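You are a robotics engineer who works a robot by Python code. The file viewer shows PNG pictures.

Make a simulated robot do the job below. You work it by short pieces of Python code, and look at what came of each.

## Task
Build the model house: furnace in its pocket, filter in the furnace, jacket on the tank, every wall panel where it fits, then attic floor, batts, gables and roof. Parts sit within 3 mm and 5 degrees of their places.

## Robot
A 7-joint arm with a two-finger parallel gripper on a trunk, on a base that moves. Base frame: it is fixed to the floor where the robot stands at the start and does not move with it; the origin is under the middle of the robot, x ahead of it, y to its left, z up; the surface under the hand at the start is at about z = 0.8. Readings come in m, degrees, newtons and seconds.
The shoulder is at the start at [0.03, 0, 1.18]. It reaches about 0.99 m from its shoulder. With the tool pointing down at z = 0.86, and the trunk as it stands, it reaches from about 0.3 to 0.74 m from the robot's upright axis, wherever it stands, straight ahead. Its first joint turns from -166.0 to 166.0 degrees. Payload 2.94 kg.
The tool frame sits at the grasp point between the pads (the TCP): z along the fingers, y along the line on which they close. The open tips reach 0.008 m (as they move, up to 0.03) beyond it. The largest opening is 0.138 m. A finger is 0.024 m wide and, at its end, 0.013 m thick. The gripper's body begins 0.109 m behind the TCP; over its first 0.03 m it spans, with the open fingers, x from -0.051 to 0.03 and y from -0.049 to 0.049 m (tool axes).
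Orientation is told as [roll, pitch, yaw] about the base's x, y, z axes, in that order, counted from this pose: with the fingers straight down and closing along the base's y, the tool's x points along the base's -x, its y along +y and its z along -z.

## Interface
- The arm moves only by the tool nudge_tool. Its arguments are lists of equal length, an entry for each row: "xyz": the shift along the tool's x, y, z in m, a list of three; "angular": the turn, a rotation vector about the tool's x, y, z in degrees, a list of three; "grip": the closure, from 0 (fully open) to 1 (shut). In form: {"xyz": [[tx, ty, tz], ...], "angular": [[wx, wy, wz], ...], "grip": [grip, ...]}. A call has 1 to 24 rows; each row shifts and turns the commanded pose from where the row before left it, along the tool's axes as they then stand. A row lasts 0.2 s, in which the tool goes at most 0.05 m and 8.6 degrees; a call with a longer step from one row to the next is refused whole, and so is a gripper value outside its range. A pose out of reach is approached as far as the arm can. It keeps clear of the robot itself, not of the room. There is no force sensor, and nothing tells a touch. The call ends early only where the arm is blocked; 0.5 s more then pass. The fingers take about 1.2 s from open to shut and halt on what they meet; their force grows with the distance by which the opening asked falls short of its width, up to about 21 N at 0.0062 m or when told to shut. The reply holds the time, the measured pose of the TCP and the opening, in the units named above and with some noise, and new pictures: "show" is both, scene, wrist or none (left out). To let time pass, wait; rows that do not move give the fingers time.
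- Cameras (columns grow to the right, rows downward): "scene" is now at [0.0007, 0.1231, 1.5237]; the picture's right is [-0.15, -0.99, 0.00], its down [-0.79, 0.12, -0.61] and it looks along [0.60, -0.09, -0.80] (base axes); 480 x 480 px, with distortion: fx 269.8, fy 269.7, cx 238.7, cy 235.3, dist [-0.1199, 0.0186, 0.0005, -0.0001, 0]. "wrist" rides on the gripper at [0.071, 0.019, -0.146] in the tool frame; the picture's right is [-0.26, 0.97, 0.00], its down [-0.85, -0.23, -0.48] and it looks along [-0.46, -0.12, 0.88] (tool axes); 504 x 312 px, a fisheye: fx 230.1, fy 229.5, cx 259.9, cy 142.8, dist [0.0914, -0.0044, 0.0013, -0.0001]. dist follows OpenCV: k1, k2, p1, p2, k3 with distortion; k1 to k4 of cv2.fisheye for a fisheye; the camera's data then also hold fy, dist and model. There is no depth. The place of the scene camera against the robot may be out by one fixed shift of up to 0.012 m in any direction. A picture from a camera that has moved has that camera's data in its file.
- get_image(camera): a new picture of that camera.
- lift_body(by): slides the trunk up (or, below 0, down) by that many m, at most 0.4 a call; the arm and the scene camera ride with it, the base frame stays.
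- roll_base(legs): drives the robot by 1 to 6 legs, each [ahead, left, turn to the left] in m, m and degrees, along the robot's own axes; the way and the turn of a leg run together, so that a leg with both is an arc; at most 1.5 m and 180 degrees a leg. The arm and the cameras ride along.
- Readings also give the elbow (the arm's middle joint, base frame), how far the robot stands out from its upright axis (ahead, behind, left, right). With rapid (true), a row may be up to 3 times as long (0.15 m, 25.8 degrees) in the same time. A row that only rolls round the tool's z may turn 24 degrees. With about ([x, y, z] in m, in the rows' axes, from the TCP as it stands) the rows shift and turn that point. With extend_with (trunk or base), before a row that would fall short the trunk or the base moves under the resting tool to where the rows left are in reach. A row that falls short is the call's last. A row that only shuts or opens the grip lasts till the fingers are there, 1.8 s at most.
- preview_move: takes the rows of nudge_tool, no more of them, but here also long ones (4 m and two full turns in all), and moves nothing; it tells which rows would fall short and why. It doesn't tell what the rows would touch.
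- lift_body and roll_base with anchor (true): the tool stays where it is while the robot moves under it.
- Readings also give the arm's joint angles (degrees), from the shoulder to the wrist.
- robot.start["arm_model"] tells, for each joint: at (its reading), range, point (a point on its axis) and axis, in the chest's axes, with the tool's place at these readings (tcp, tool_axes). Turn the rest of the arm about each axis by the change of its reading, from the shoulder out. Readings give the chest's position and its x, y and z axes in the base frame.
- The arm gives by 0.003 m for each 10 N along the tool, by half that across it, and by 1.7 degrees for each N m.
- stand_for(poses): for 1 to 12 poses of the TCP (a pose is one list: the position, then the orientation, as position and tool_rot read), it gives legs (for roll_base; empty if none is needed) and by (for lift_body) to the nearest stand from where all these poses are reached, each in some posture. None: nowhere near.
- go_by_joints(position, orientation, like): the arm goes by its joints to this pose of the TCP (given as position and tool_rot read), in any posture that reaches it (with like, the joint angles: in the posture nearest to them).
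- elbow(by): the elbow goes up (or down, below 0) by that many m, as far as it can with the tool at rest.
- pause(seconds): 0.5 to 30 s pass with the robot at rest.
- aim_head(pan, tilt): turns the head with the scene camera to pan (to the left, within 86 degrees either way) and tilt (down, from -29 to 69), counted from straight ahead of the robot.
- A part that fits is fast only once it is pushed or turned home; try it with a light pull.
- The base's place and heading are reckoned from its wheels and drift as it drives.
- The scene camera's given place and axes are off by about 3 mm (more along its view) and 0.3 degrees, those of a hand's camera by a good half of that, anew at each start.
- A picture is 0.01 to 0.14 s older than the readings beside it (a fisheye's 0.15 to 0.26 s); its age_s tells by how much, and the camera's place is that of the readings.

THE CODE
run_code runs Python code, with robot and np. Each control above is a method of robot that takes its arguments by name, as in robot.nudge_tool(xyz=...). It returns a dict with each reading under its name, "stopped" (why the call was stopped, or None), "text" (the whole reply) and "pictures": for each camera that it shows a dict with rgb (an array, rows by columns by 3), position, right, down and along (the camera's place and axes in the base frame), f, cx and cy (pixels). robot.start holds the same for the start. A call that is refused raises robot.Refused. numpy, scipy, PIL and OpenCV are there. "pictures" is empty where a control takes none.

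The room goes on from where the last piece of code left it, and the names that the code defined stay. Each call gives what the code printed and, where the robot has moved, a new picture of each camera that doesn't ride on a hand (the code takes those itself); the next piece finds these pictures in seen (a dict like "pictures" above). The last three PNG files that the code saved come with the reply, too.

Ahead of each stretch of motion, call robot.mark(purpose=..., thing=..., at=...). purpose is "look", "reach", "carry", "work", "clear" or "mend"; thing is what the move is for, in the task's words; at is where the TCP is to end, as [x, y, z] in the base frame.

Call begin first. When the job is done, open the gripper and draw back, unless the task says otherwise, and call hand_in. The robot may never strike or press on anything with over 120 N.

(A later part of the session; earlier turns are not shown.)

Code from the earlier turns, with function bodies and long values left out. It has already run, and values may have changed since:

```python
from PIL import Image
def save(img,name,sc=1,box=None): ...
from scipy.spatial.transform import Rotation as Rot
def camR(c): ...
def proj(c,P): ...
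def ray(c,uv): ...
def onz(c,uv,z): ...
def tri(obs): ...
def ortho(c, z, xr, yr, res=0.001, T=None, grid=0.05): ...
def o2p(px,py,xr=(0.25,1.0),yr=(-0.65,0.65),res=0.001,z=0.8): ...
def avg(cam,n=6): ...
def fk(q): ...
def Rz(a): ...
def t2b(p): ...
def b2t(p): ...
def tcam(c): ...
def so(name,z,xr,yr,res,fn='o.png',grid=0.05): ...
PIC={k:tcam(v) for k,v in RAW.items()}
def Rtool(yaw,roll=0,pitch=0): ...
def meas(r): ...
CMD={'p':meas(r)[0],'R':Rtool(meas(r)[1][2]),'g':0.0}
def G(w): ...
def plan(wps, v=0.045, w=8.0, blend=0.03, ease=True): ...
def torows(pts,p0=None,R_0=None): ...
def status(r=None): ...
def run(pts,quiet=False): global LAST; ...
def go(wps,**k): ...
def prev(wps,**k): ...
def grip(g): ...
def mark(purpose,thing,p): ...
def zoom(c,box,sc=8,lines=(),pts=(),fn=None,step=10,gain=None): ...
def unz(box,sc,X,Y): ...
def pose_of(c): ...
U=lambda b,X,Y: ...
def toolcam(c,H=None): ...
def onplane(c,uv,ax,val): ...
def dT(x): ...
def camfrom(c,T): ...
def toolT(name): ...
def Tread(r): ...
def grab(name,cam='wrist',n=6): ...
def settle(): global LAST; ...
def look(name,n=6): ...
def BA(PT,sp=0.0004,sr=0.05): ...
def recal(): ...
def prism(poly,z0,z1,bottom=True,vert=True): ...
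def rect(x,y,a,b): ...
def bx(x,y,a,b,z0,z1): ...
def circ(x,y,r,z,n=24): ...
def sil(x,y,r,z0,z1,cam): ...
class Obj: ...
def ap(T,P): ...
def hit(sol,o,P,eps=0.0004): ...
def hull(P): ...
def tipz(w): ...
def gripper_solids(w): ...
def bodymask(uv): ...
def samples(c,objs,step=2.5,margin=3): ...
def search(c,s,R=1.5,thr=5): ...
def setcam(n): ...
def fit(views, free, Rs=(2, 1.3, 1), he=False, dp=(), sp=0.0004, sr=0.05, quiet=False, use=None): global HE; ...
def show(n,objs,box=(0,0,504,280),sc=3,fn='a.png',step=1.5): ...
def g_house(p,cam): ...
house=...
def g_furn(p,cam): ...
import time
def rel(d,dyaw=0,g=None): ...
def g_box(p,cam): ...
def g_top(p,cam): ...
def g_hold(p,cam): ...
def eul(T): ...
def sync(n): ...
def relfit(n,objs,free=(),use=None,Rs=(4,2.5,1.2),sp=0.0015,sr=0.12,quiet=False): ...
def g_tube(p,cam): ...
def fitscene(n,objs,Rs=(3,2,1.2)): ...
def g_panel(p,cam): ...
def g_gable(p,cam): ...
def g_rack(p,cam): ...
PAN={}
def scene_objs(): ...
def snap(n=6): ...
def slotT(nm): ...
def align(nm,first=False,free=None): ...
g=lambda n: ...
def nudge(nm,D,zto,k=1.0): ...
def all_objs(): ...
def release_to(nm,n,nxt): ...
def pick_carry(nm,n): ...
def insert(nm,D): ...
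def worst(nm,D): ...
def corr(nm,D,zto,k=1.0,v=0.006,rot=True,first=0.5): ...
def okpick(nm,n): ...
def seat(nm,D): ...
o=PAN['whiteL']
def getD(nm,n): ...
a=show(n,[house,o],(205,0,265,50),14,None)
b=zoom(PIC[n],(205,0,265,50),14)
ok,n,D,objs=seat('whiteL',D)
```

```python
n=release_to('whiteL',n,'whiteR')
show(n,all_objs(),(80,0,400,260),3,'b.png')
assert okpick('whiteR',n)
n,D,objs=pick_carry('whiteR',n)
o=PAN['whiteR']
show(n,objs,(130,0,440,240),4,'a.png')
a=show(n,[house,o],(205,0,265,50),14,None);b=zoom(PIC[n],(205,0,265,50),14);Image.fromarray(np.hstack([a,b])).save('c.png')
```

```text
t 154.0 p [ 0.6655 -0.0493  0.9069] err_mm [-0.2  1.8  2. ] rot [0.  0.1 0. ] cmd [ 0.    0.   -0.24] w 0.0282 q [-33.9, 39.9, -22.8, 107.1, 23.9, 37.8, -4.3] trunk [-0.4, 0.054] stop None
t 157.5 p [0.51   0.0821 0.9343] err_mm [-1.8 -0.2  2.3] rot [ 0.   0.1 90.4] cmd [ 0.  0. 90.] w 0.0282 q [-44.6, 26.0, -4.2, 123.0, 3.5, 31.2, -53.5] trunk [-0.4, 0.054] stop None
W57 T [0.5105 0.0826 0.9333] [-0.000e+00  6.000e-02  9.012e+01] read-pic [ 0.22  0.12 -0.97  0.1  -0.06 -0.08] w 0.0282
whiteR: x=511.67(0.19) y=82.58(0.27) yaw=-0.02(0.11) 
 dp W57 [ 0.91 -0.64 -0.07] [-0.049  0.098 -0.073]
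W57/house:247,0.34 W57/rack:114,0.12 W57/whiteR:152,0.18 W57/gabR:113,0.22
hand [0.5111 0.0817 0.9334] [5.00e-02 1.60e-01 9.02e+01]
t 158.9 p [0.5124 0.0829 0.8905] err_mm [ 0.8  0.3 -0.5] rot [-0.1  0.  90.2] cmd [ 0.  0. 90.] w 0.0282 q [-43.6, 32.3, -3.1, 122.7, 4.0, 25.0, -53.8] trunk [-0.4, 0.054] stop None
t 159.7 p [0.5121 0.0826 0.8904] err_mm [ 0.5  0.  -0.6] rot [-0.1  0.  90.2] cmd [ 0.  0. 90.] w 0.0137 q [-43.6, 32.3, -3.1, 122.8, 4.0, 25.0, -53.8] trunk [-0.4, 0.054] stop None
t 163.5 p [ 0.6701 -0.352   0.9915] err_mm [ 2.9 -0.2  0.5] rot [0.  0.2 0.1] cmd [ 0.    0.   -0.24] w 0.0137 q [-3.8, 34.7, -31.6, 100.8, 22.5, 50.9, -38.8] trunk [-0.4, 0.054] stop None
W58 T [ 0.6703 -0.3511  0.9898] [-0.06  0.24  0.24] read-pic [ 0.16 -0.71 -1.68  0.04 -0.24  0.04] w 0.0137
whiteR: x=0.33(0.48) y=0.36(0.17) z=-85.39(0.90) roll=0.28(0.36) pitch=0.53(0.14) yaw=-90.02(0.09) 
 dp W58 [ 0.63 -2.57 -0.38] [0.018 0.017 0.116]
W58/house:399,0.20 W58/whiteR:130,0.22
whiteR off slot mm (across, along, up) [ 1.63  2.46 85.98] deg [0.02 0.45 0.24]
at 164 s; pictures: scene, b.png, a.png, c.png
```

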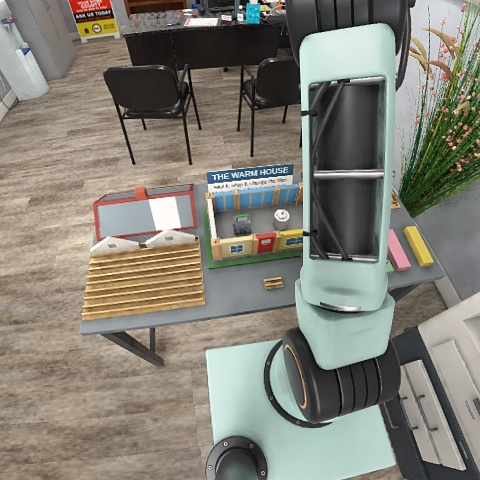

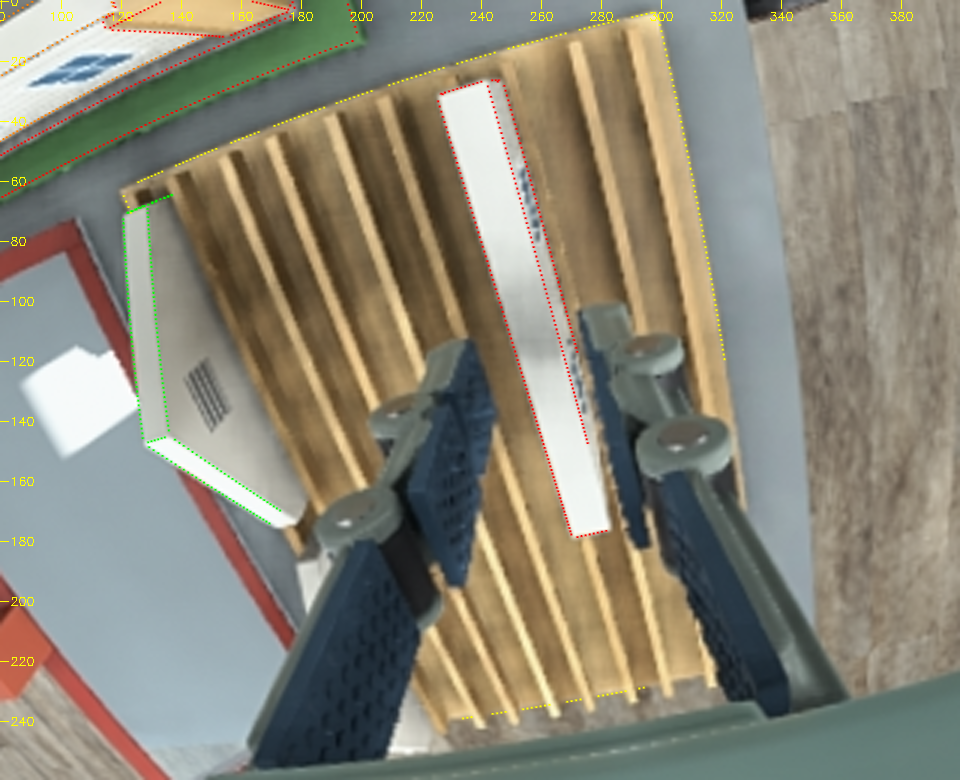

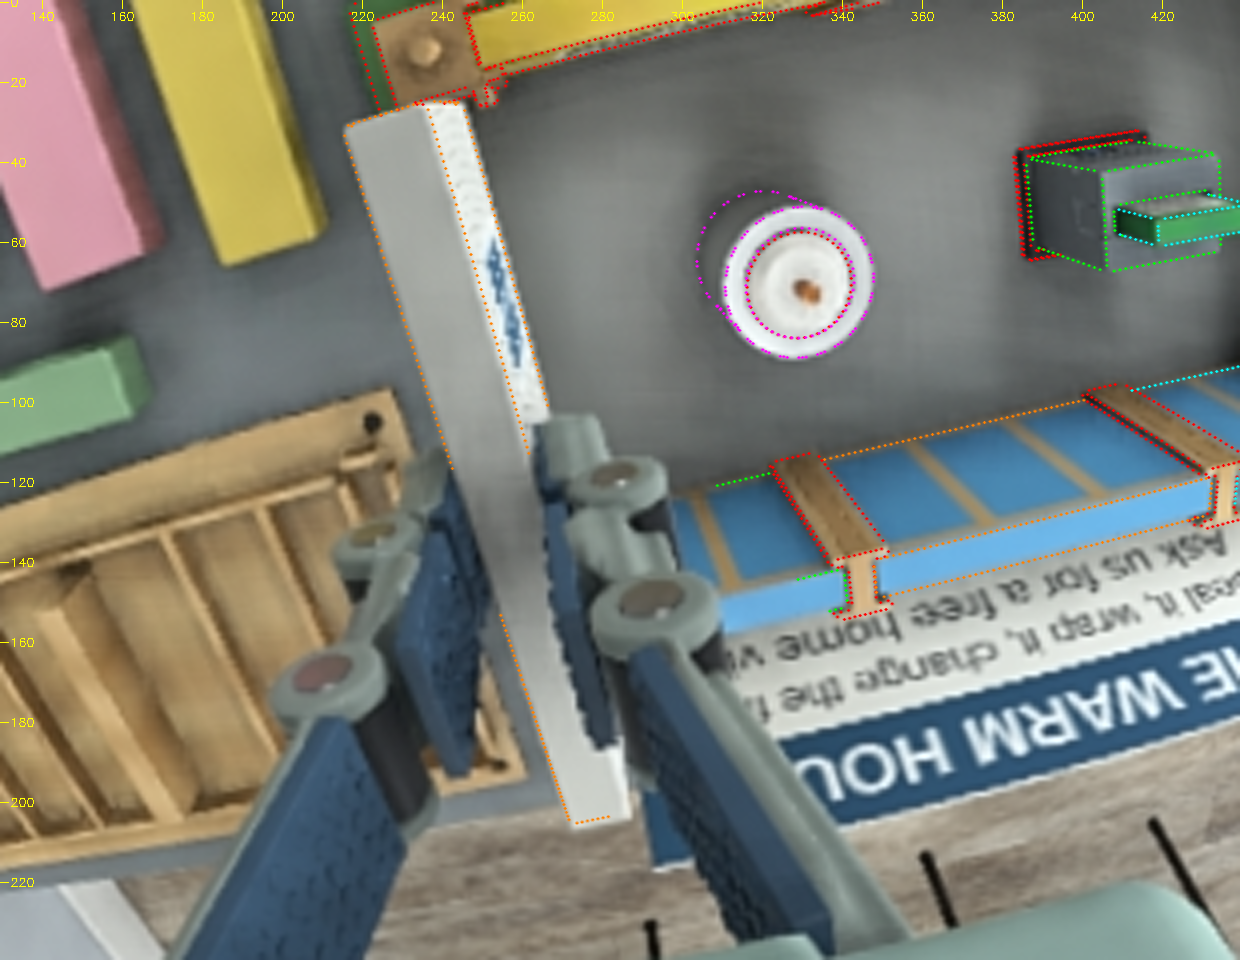

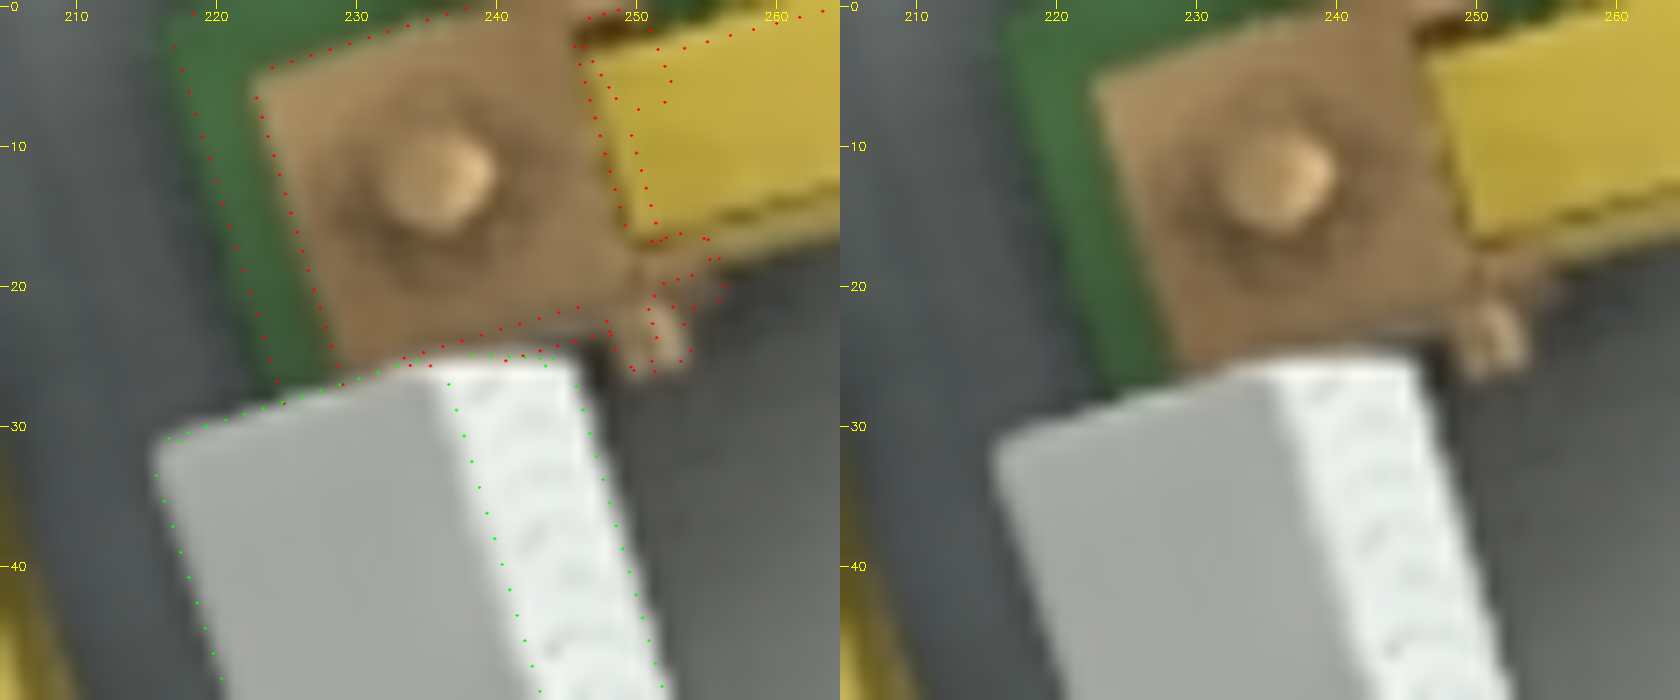

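```python
def corr(nm,D,zto,k=1.0,v=0.006,rot=True,first=0.5):
    S=slotT(nm);d=S[:3,:3]@np.array([-k*D[0,3],-k*D[1,3],0]);dz=zto-D[2,3]
    e=Rot.from_matrix(D[:3,:3]).as_euler('xyz',degrees=True);dy=-e[2]*0.55 if (rot and abs(e[2])>0.2) else 0
    go([rel(d+[0,0,dz*first],dy),rel(d+[0,0,dz],dy)],v=v,blend=0)
ok,n,D,objs=seat('whiteR',D);print(ok)
show(n,objs,(130,0,440,240),4,'a.png')
```

```text
t 165.0 p [ 0.6664 -0.3503  0.9878] err_mm [ 1.7 -0.2  1. ] rot [-0.1  0.   0.2] cmd [ 0.    0.   -0.37] w 0.0137 q [-4.1, 34.5, -31.4, 101.9, 22.5, 50.0, -38.8] trunk [-0.4, 0.054] stop None
W59 T [ 0.6659 -0.3485  0.9863] [-0.02  0.13  0.14] read-pic [-0.52 -2.03 -1.35  0.08 -0.13 -0.06] w 0.0137
whiteR: x=0.32(0.21) y=0.36(0.12) z=-85.54(0.70) roll=0.31(0.15) 
 dp W59 [-0.32 -2.19 -0.09] [0.038 0.003 0.043]
W59/house:401,0.19 W59/whiteR:128,0.20
whiteR off slot mm (across, along, up) [-1.35 -0.79 82.06] deg [0.18 0.47 0.21]
t 166.5 p [ 0.6662 -0.3503  0.9793] err_mm [1.1 0.6 0.5] rot [-0.2 -0.1  0.1] cmd [ 0.    0.   -0.37] w 0.0137 q [-3.5, 35.2, -30.9, 102.2, 23.1, 48.9, -39.3] trunk [-0.4, 0.054] stop None
W60 T [ 0.6679 -0.3503  0.9777] [-0.12  0.04  0.15] read-pic [ 1.51  0.15 -1.71 -0.02 -0.04 -0.05] w 0.0137
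whiteR: x=0.33(0.35) y=0.25(0.14) z=-86.25(0.89) roll=0.27(0.28) 
 dp W60 [ 1.36 -0.73 -0.67] [-0.016  0.026  0.063]
W60/house:405,0.18 W60/whiteR:127,0.16
whiteR off slot mm (across, along, up) [-0.79 -0.44 73.28] deg [0.21 0.42 0.2 ]
t 168.8 p [ 0.6686 -0.3498  0.9084] err_mm [3.2 1.4 2.9] rot [-0.1  0.1  0.2] cmd [ 0.    0.   -0.37] w 0.0137 q [-0.9, 42.8, -27.3, 102.9, 28.2, 41.2, -43.0] trunk [-0.4, 0.054] stop None
W61 T [ 0.6682 -0.3507  0.9067] [-0.12  0.13  0.08] read-pic [-0.38  0.76 -1.83 -0.02 -0.03 -0.12] w 0.0137
whiteR: x=0.36(0.39) y=0.24(0.14) z=-86.25(0.94) roll=0.26(0.29) 
 dp W61 [ 0.47 -1.02  0.73] [-0.038  0.029 -0.051]
W61/house:446,0.22 W61/whiteR:120,0.14
whiteR off slot mm (across, along, up) [-0.18  0.62  0.86] deg [0.1  0.45 0.25]
True
at 169 s; pictures: scene, a.png
```

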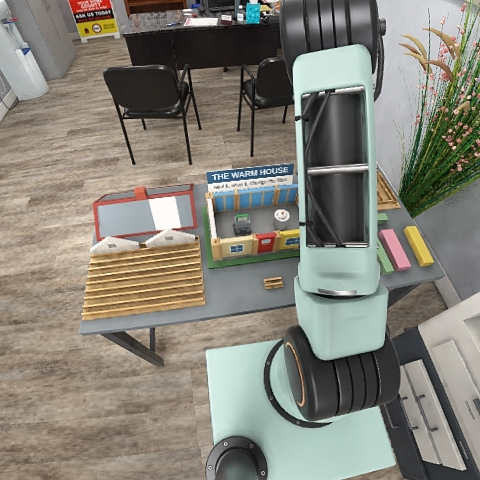

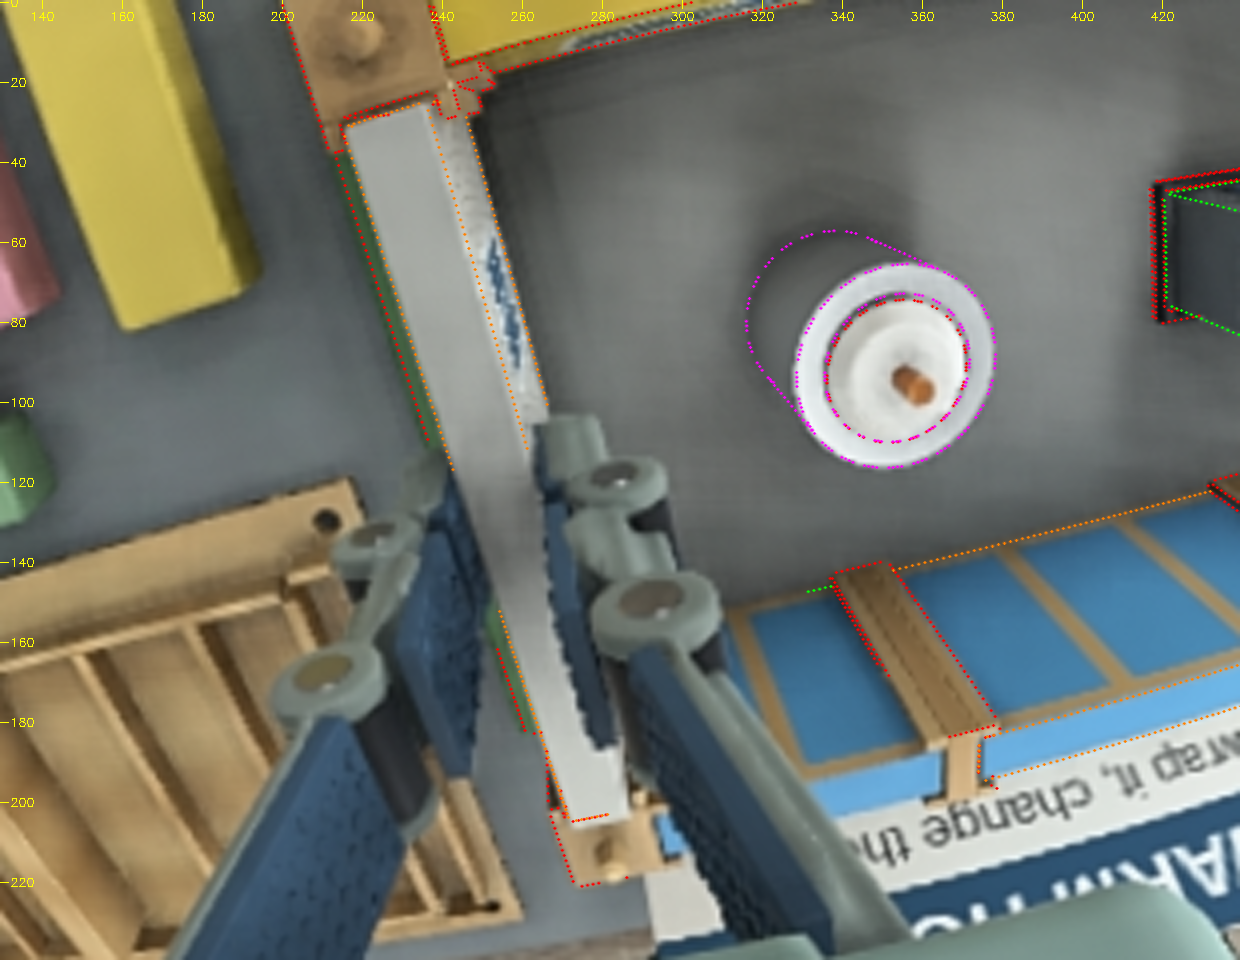

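```python
so('W3',0.818,(0.66,0.90),(-0.75,-0.39),0.00025,'a.png',0.02)
so('W2',0.818,(0.66,0.90),(-0.75,-0.39),0.00025,'b.png',0.02)
so('W61',0.818,(0.66,0.90),(-0.75,-0.39),0.00025,'c.png',0.02)
```

```text
at 169 s; pictures: a.png, b.png, c.png
```

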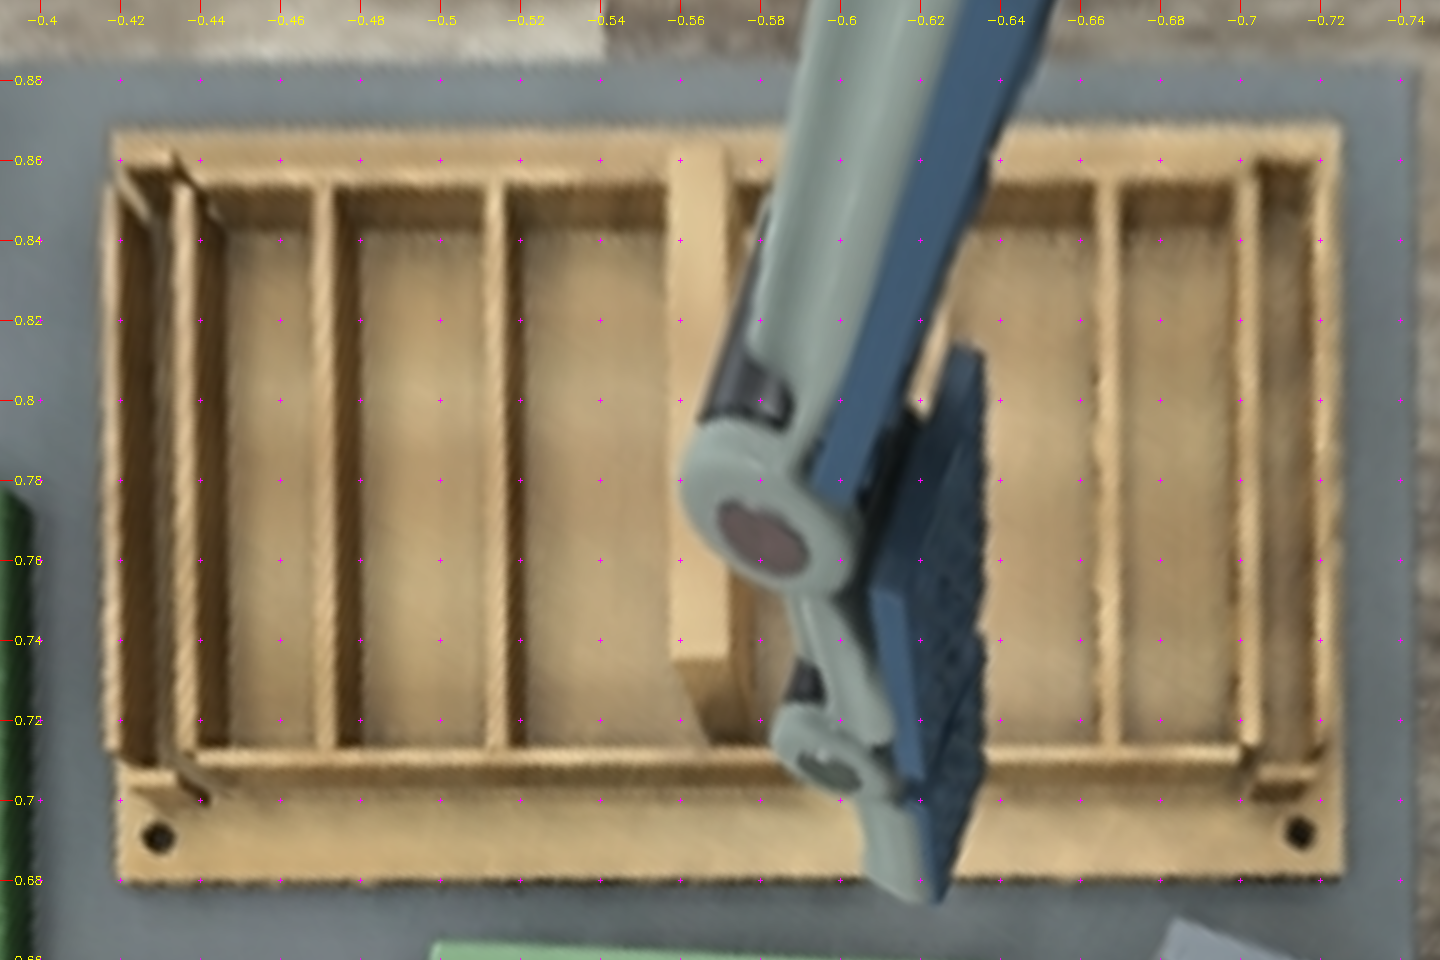

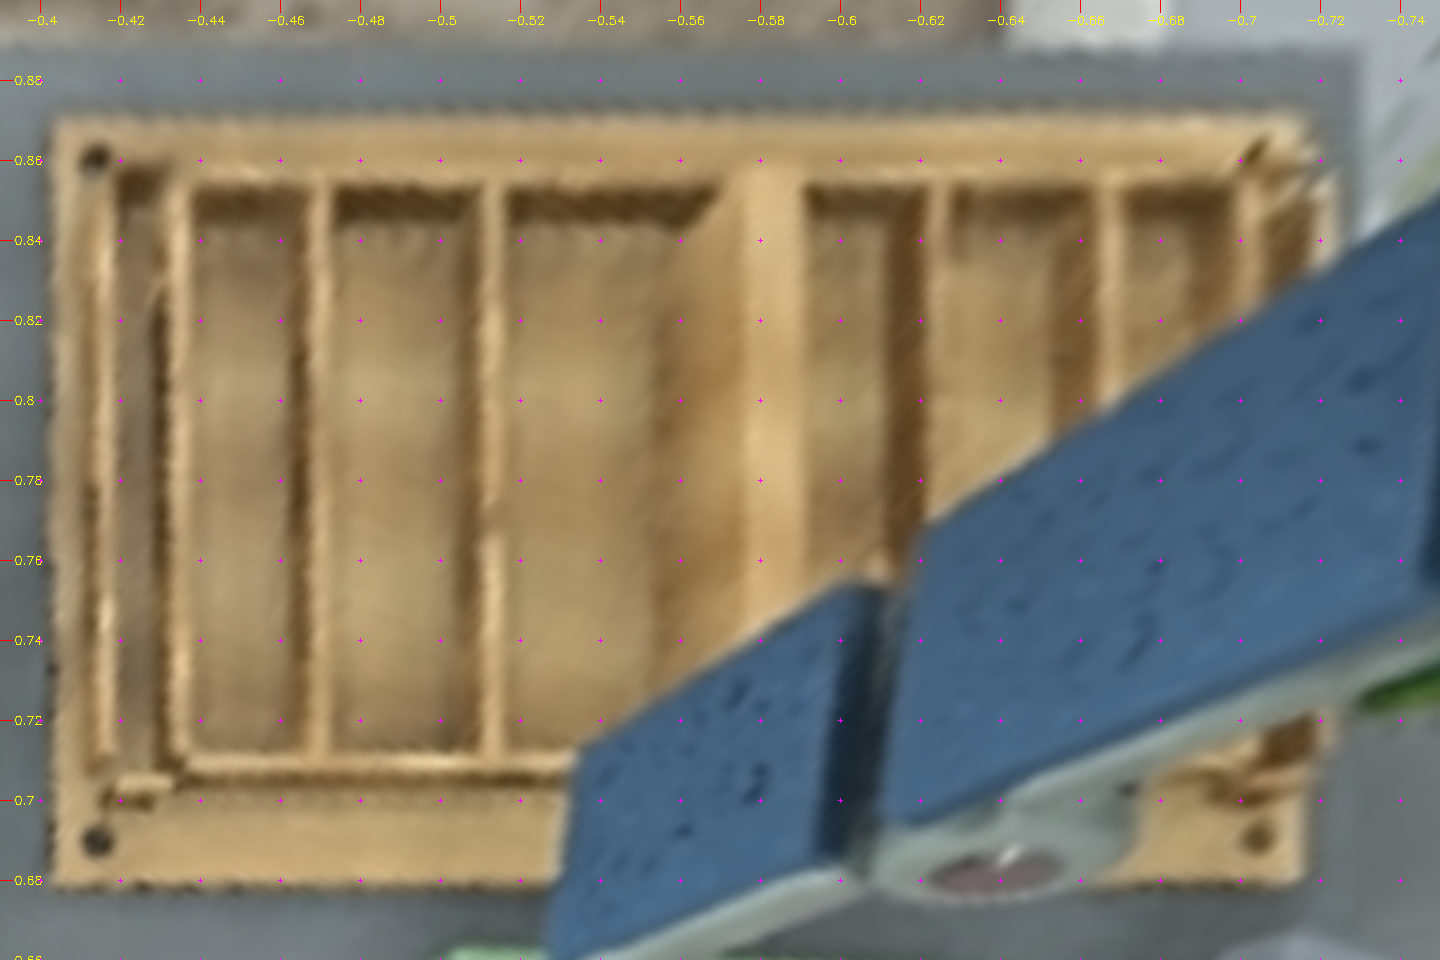

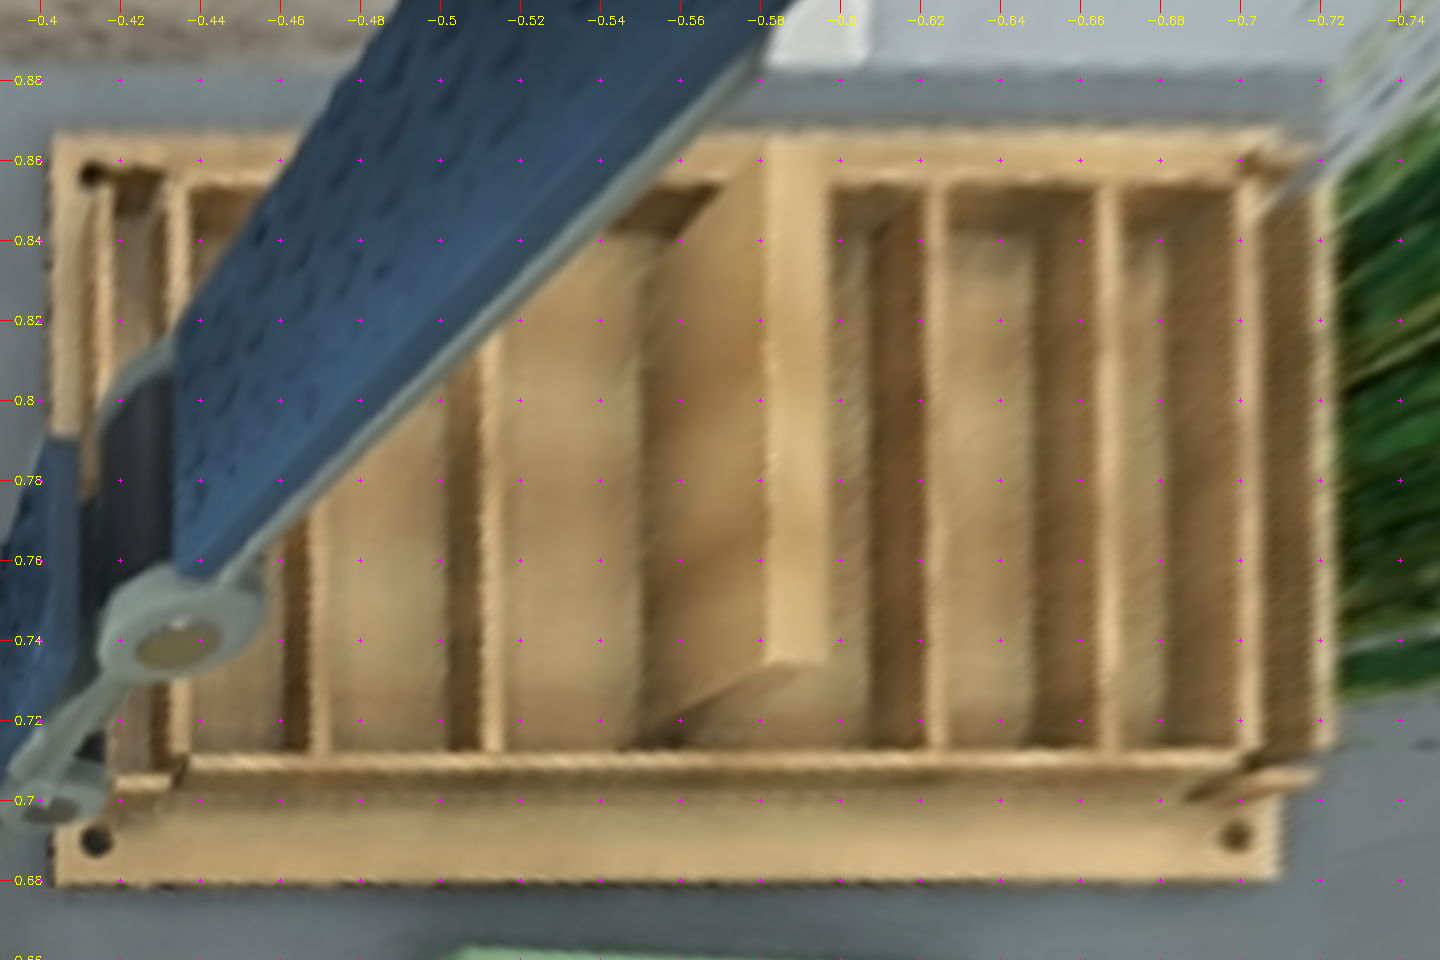

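```python
def g_attic(p,cam):
    t=p['t'];zj=p['zj'];w=p['w'];E=[prism(rect(0,0,p['a'],p['b']),0,t)];S=[bx(0,0,p['a'],p['b'],0,t)]
    L=p['L']
    def wall(x,y,a,b,z1,ends=False):
        S.append(bx(x,y,a,b,t,z1))
        if ends: E.append(prism(rect(x,y,a,b),t,z1));return
        for s in(-1,1):
            for z in(t,z1):
                E.append(np.array([[[x-a/2,y+s*b/2,z],[x+a/2,y+s*b/2,z]]]) if a>b else np.array([[[x+s*a/2,y-b/2,z],[x+s*a/2,y+b/2,z]]]))
    for s in(-1,1):
        for k in('j1','j2','j3','j4'): wall(0,s*p[k],L,w,zj)
        wall(s*(L+w)/2,0,w,2*p['j3'],zj)
        for q in(-1,1):
            wall(q*p['st'],s*(p['j3']+p['j4'])/2,w,0.015,zj,True)
            E.append(circ(q*0.0875,s*0.150,p['hr'],t,12))
    wall(0,0,p['ha'],p['hb'],p['zh'],True)
    return np.concatenate(E),S
attic=Obj('attic',g_attic,x=0.7825,y=-0.5687,z=0.8,yaw=0.2,a=0.197,b=0.322,t=0.006,zj=0.018,w=0.004,L=0.141,j1=0.0552,j2=0.0983,j3=0.1337,j4=0.1527,st=0.0785,hr=0.004,ha=0.122,hb=0.014,zh=0.038)
so('W2',0.822,(0.42,0.70),(-0.75,-0.37),0.0003,'a.png',0.02)
show('W3',[attic],(230,10,480,230),6,'b.png')
show('W61',[attic],(20,110,270,260),6,'c.png')
```

```text
at 169 s; pictures: a.png, b.png, c.png
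```

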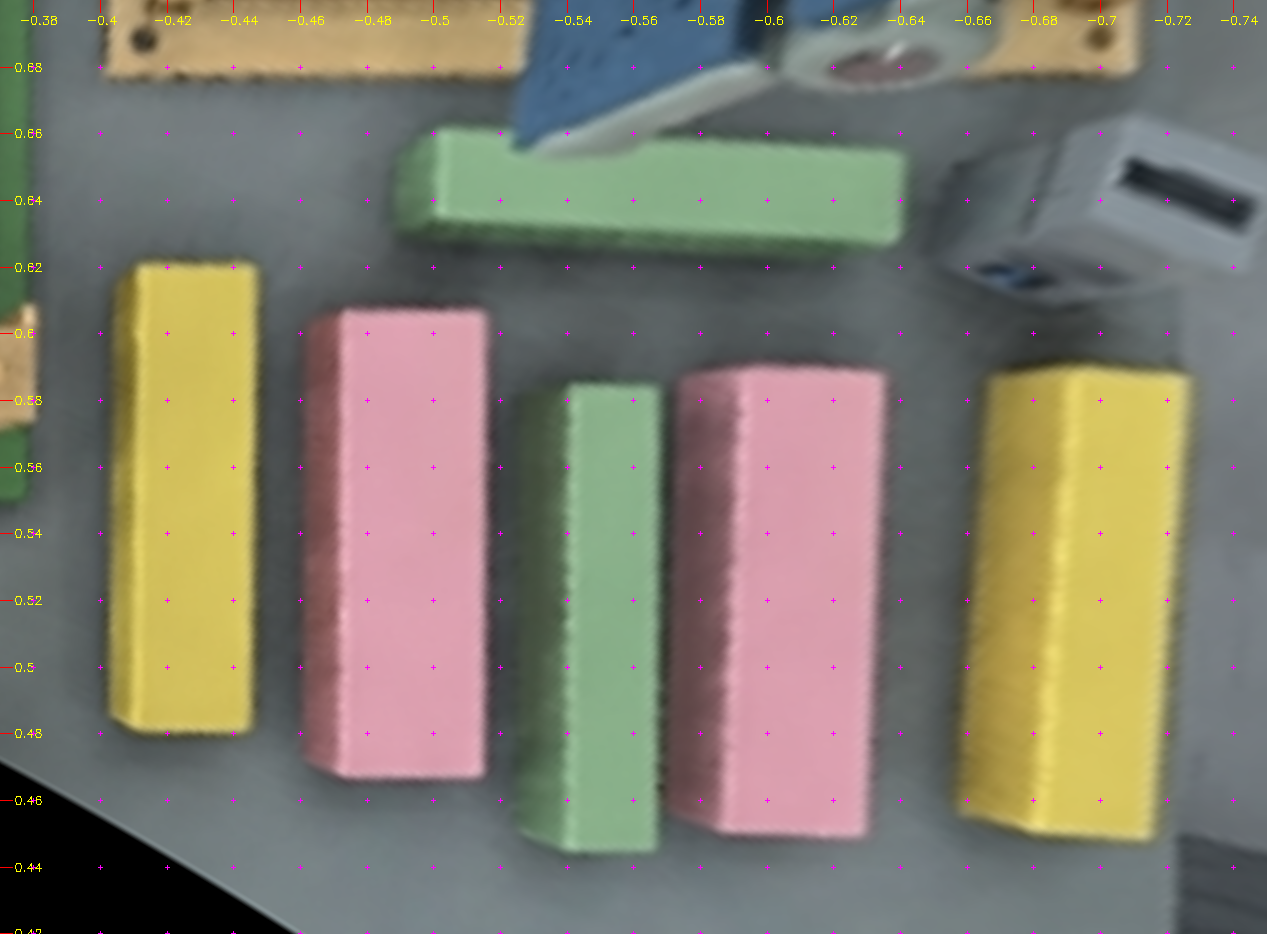

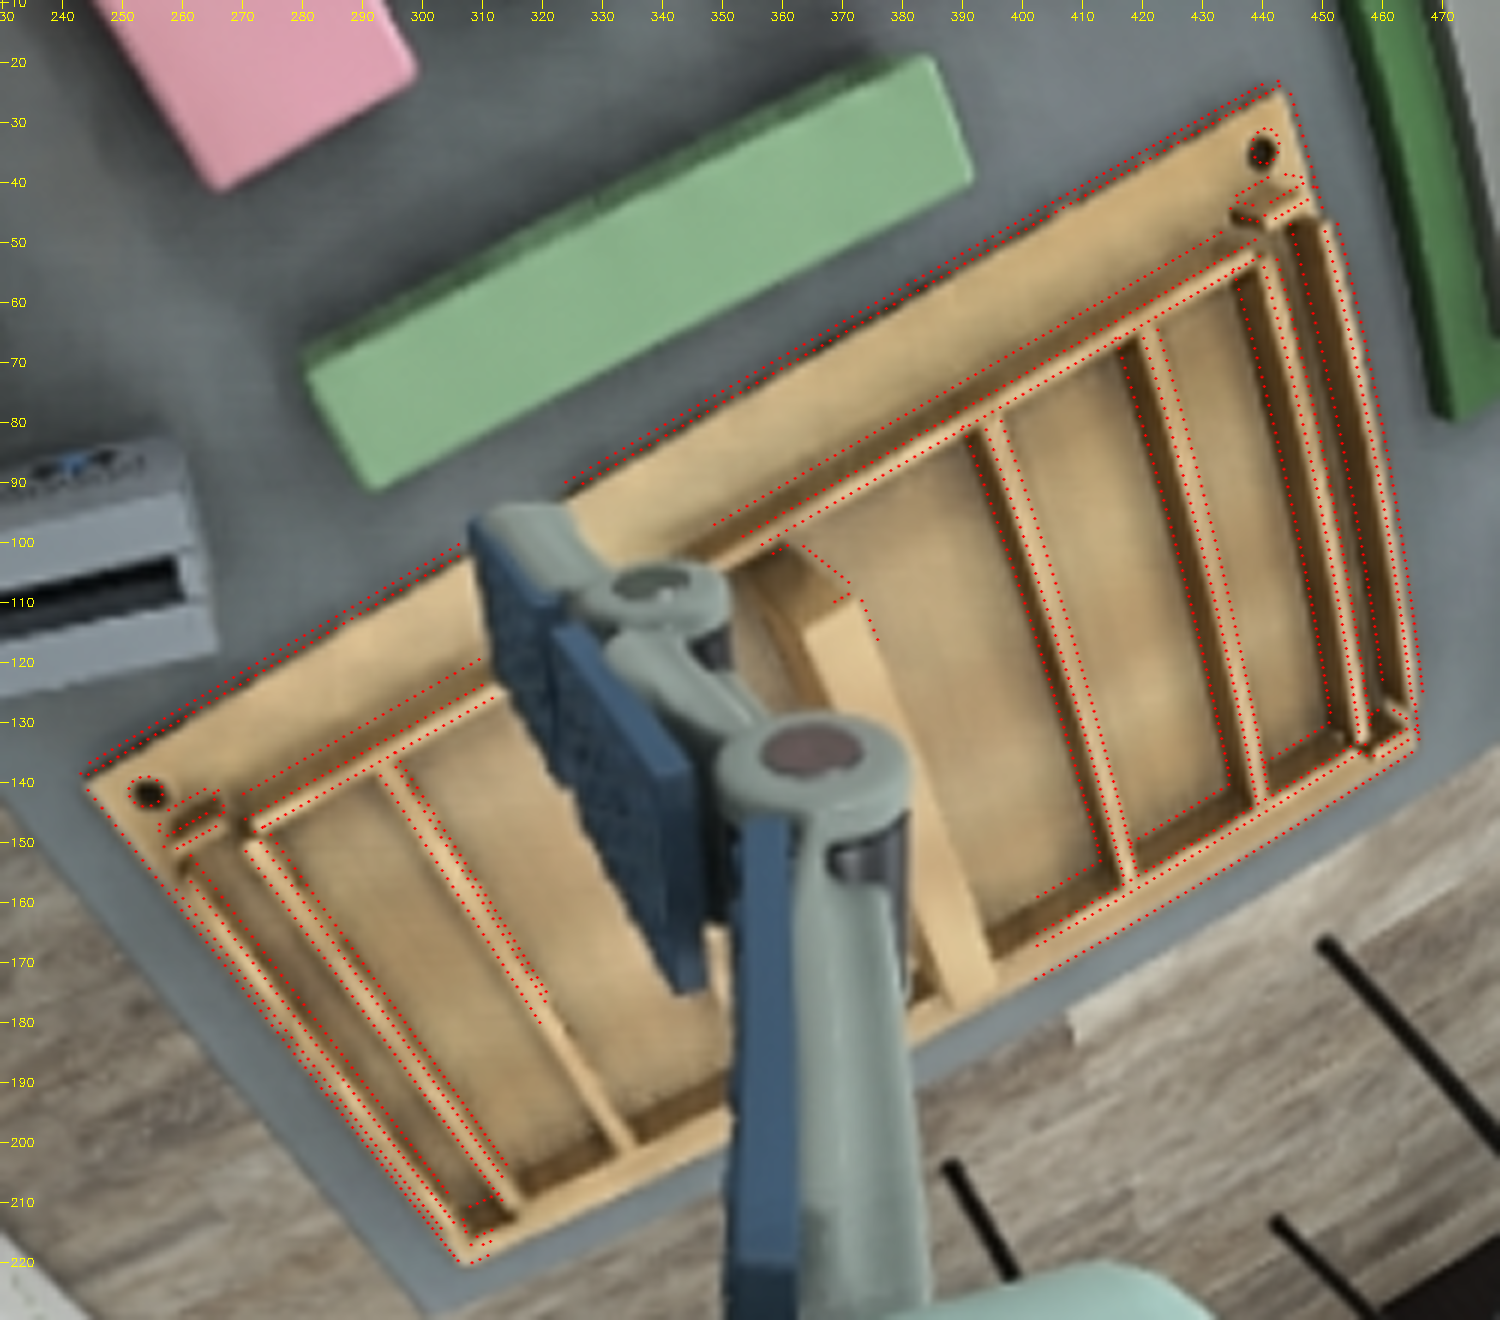

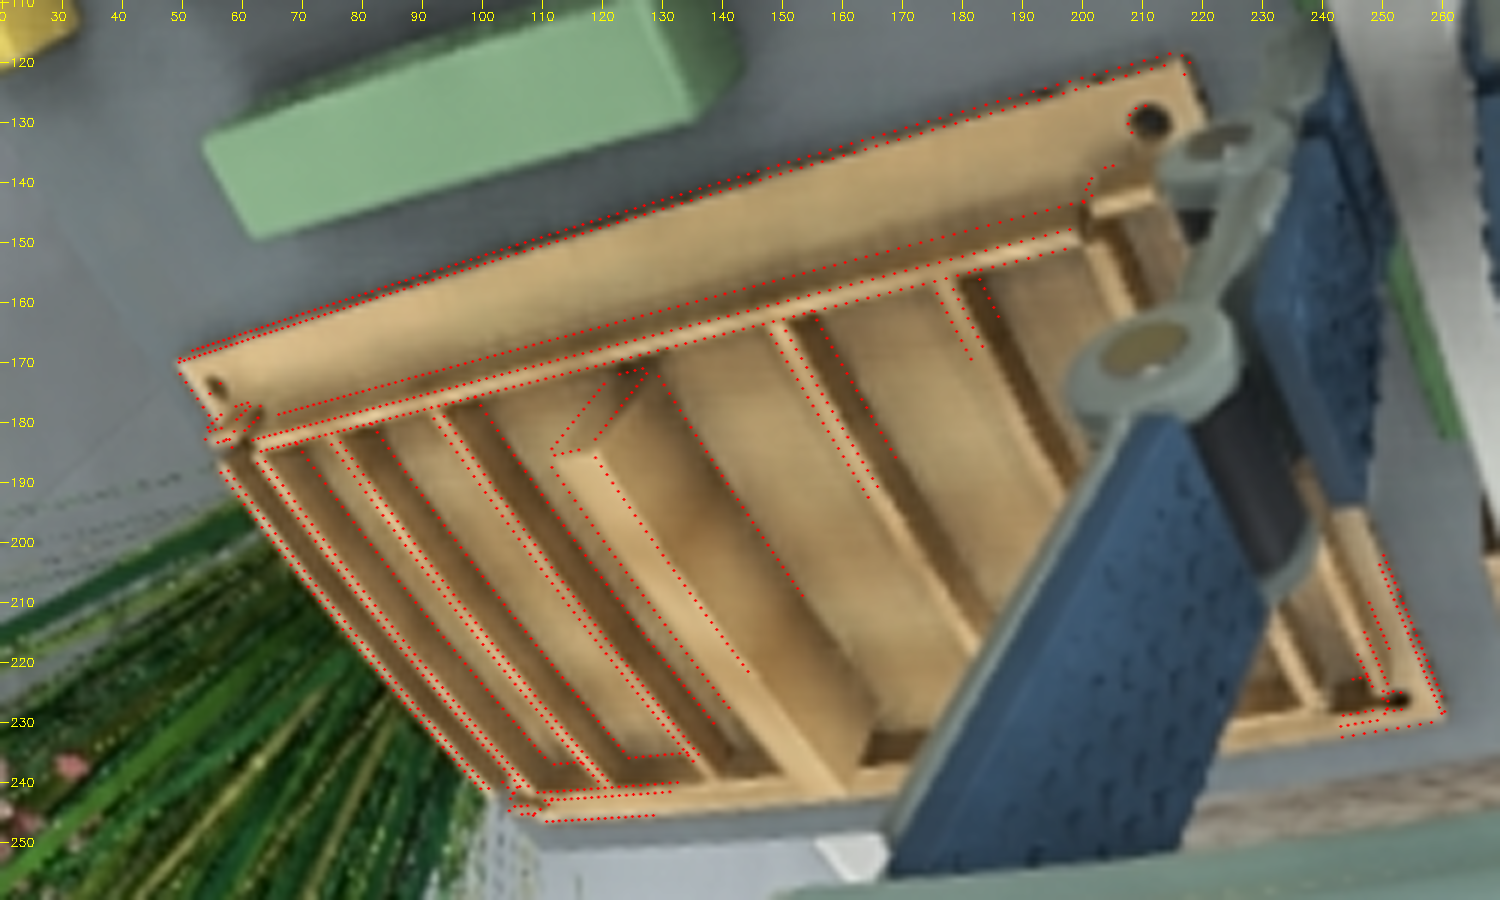

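```python
BAT={}
for nm,x,y,w,yaw in [('y1',0.551,-0.428,0.036,-0.7),('p1',0.537,-0.493,0.043,-0.2),('g1',0.515,-0.553,0.028,-0.3),('p2',0.5195,-0.609,0.043,-2.2),('y2',0.519,-0.701,0.036,-4.7),('g2',0.644,-0.570,0.028,86.9)]:
    BAT[nm]=Obj(nm,g_box,x=x,y=y,z=0.8,a=0.139,b=w,h=0.024,yaw=yaw)
B_=list(BAT.values())
whiteRH=PAN['whiteR']
fr=[(attic,k,0.002) for k in 'x y a b t zj L j1 j2 j3 j4 st ha zh'.split()]+[(attic,k,0.0005) for k in 'w hr hb'.split()]+[(attic,'yaw',0.5)]
fr+=[(B_,'a',0.002),(B_,'h',0.004)]
for o in B_: fr+=[(o,'x',0.003),(o,'y',0.003),(o,'b',0.002),(o,'yaw',1)]
furn0=Obj('furn0',g_box,x=0.6365,y=-0.692,z=0.8,yaw=-21,a=0.032,b=0.045,h=0.05)
V={'W2':[house,attic,furn0]+B_,'W3':[house,attic,furn0]+B_,'W58':[house,attic,whiteRH]+B_,'W61':[house,attic,whiteRH]+B_,'W13':[house,attic]+B_}
t0=time.time()
fit(V,fr,dp=('W2','W3'),use=[house],Rs=(2.5,1.5,1.2));print(time.time()-t0)
show('W2',[attic]+B_,(30,10,290,240),5,'b.png')
show('W3',[attic]+B_,(140,0,480,230),4,'a.png')
```

```text
attic: x=783.01(0.13) y=-568.24(0.12) a=197.32(0.23) b=322.23(0.30) t=5.39(0.15) zj=17.91(0.14) L=141.51(0.21) j1=55.58(0.10) j2=98.83(0.10) j3=133.92(0.11) j4=152.56(0.13) st=77.89(0.18) ha=120.20(0.67) zh=36.91(0.24) w=4.40(0.07) hr=3.99(0.19) hb=13.86(0.27) yaw=0.25(0.03) 
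y1: a=139.52(0.19) h=23.78(0.17) x=550.92(0.15) y=-427.48(0.10) b=35.78(0.16) yaw=-0.95(0.12) 
p1: x=537.14(0.18) y=-492.99(0.14) b=43.61(0.19) yaw=-0.16(0.16) 
g1: x=514.84(0.21) y=-552.66(0.19) b=27.91(0.23) yaw=-0.33(0.19) 
p2: x=520.01(0.16) y=-609.61(0.20) b=44.19(0.21) yaw=-2.14(0.16) 
y2: x=519.51(0.21) y=-701.90(0.24) b=35.81(0.20) yaw=-4.11(0.17) 
g2: x=644.35(0.09) y=-569.20(0.23) b=27.62(0.14) yaw=87.24(0.10) 
 dp W2 [-0.25  2.83 -0.85] [-0.298  0.215 -0.092]
 dp W3 [ 0.14 -2.56  0.91] [-0.309  0.439 -0.114]
W2/house:1057,0.19 W2/attic:731,0.16 W2/y1:122,0.16 W2/p1:120,0.13 W2/g1:85,0.12 W2/p2:109,0.19 W2/y2:96,0.21 W2/g2:78,0.09 W3/house:104,0.30 W3/attic:1141,0.16 W3/p1:1,0.98 W3/g1:9,0.45 W3/p2:60,0.13 W3/y2:110,0.08 W3/g2:163,0.08 W58/house:567,0.24 W58/attic:834,0.16 W58/y1:83,0.15 W58/p1:94,0.11 W58/g1:78,0.12 W58/p2:123,0.12 W58/y2:113,0.23 W58/g2:93,0.16 W61/house:565,0.27 W61/attic:852,0.15 W61/y1:104,0.18 W61/p1:118,0.16 W61/g1:93,0.16 W61/p2:110,0.17 W61/y2:68,0.58 W61/g2:123,0.14 W13/house:824,0.24 W13/attic:467,0.22 W13/y1:130,0.48 W13/p1:10,0.47 W13/g2:9,0.36
90.99661421775818
at 169 s; pictures: b.png, a.png
```

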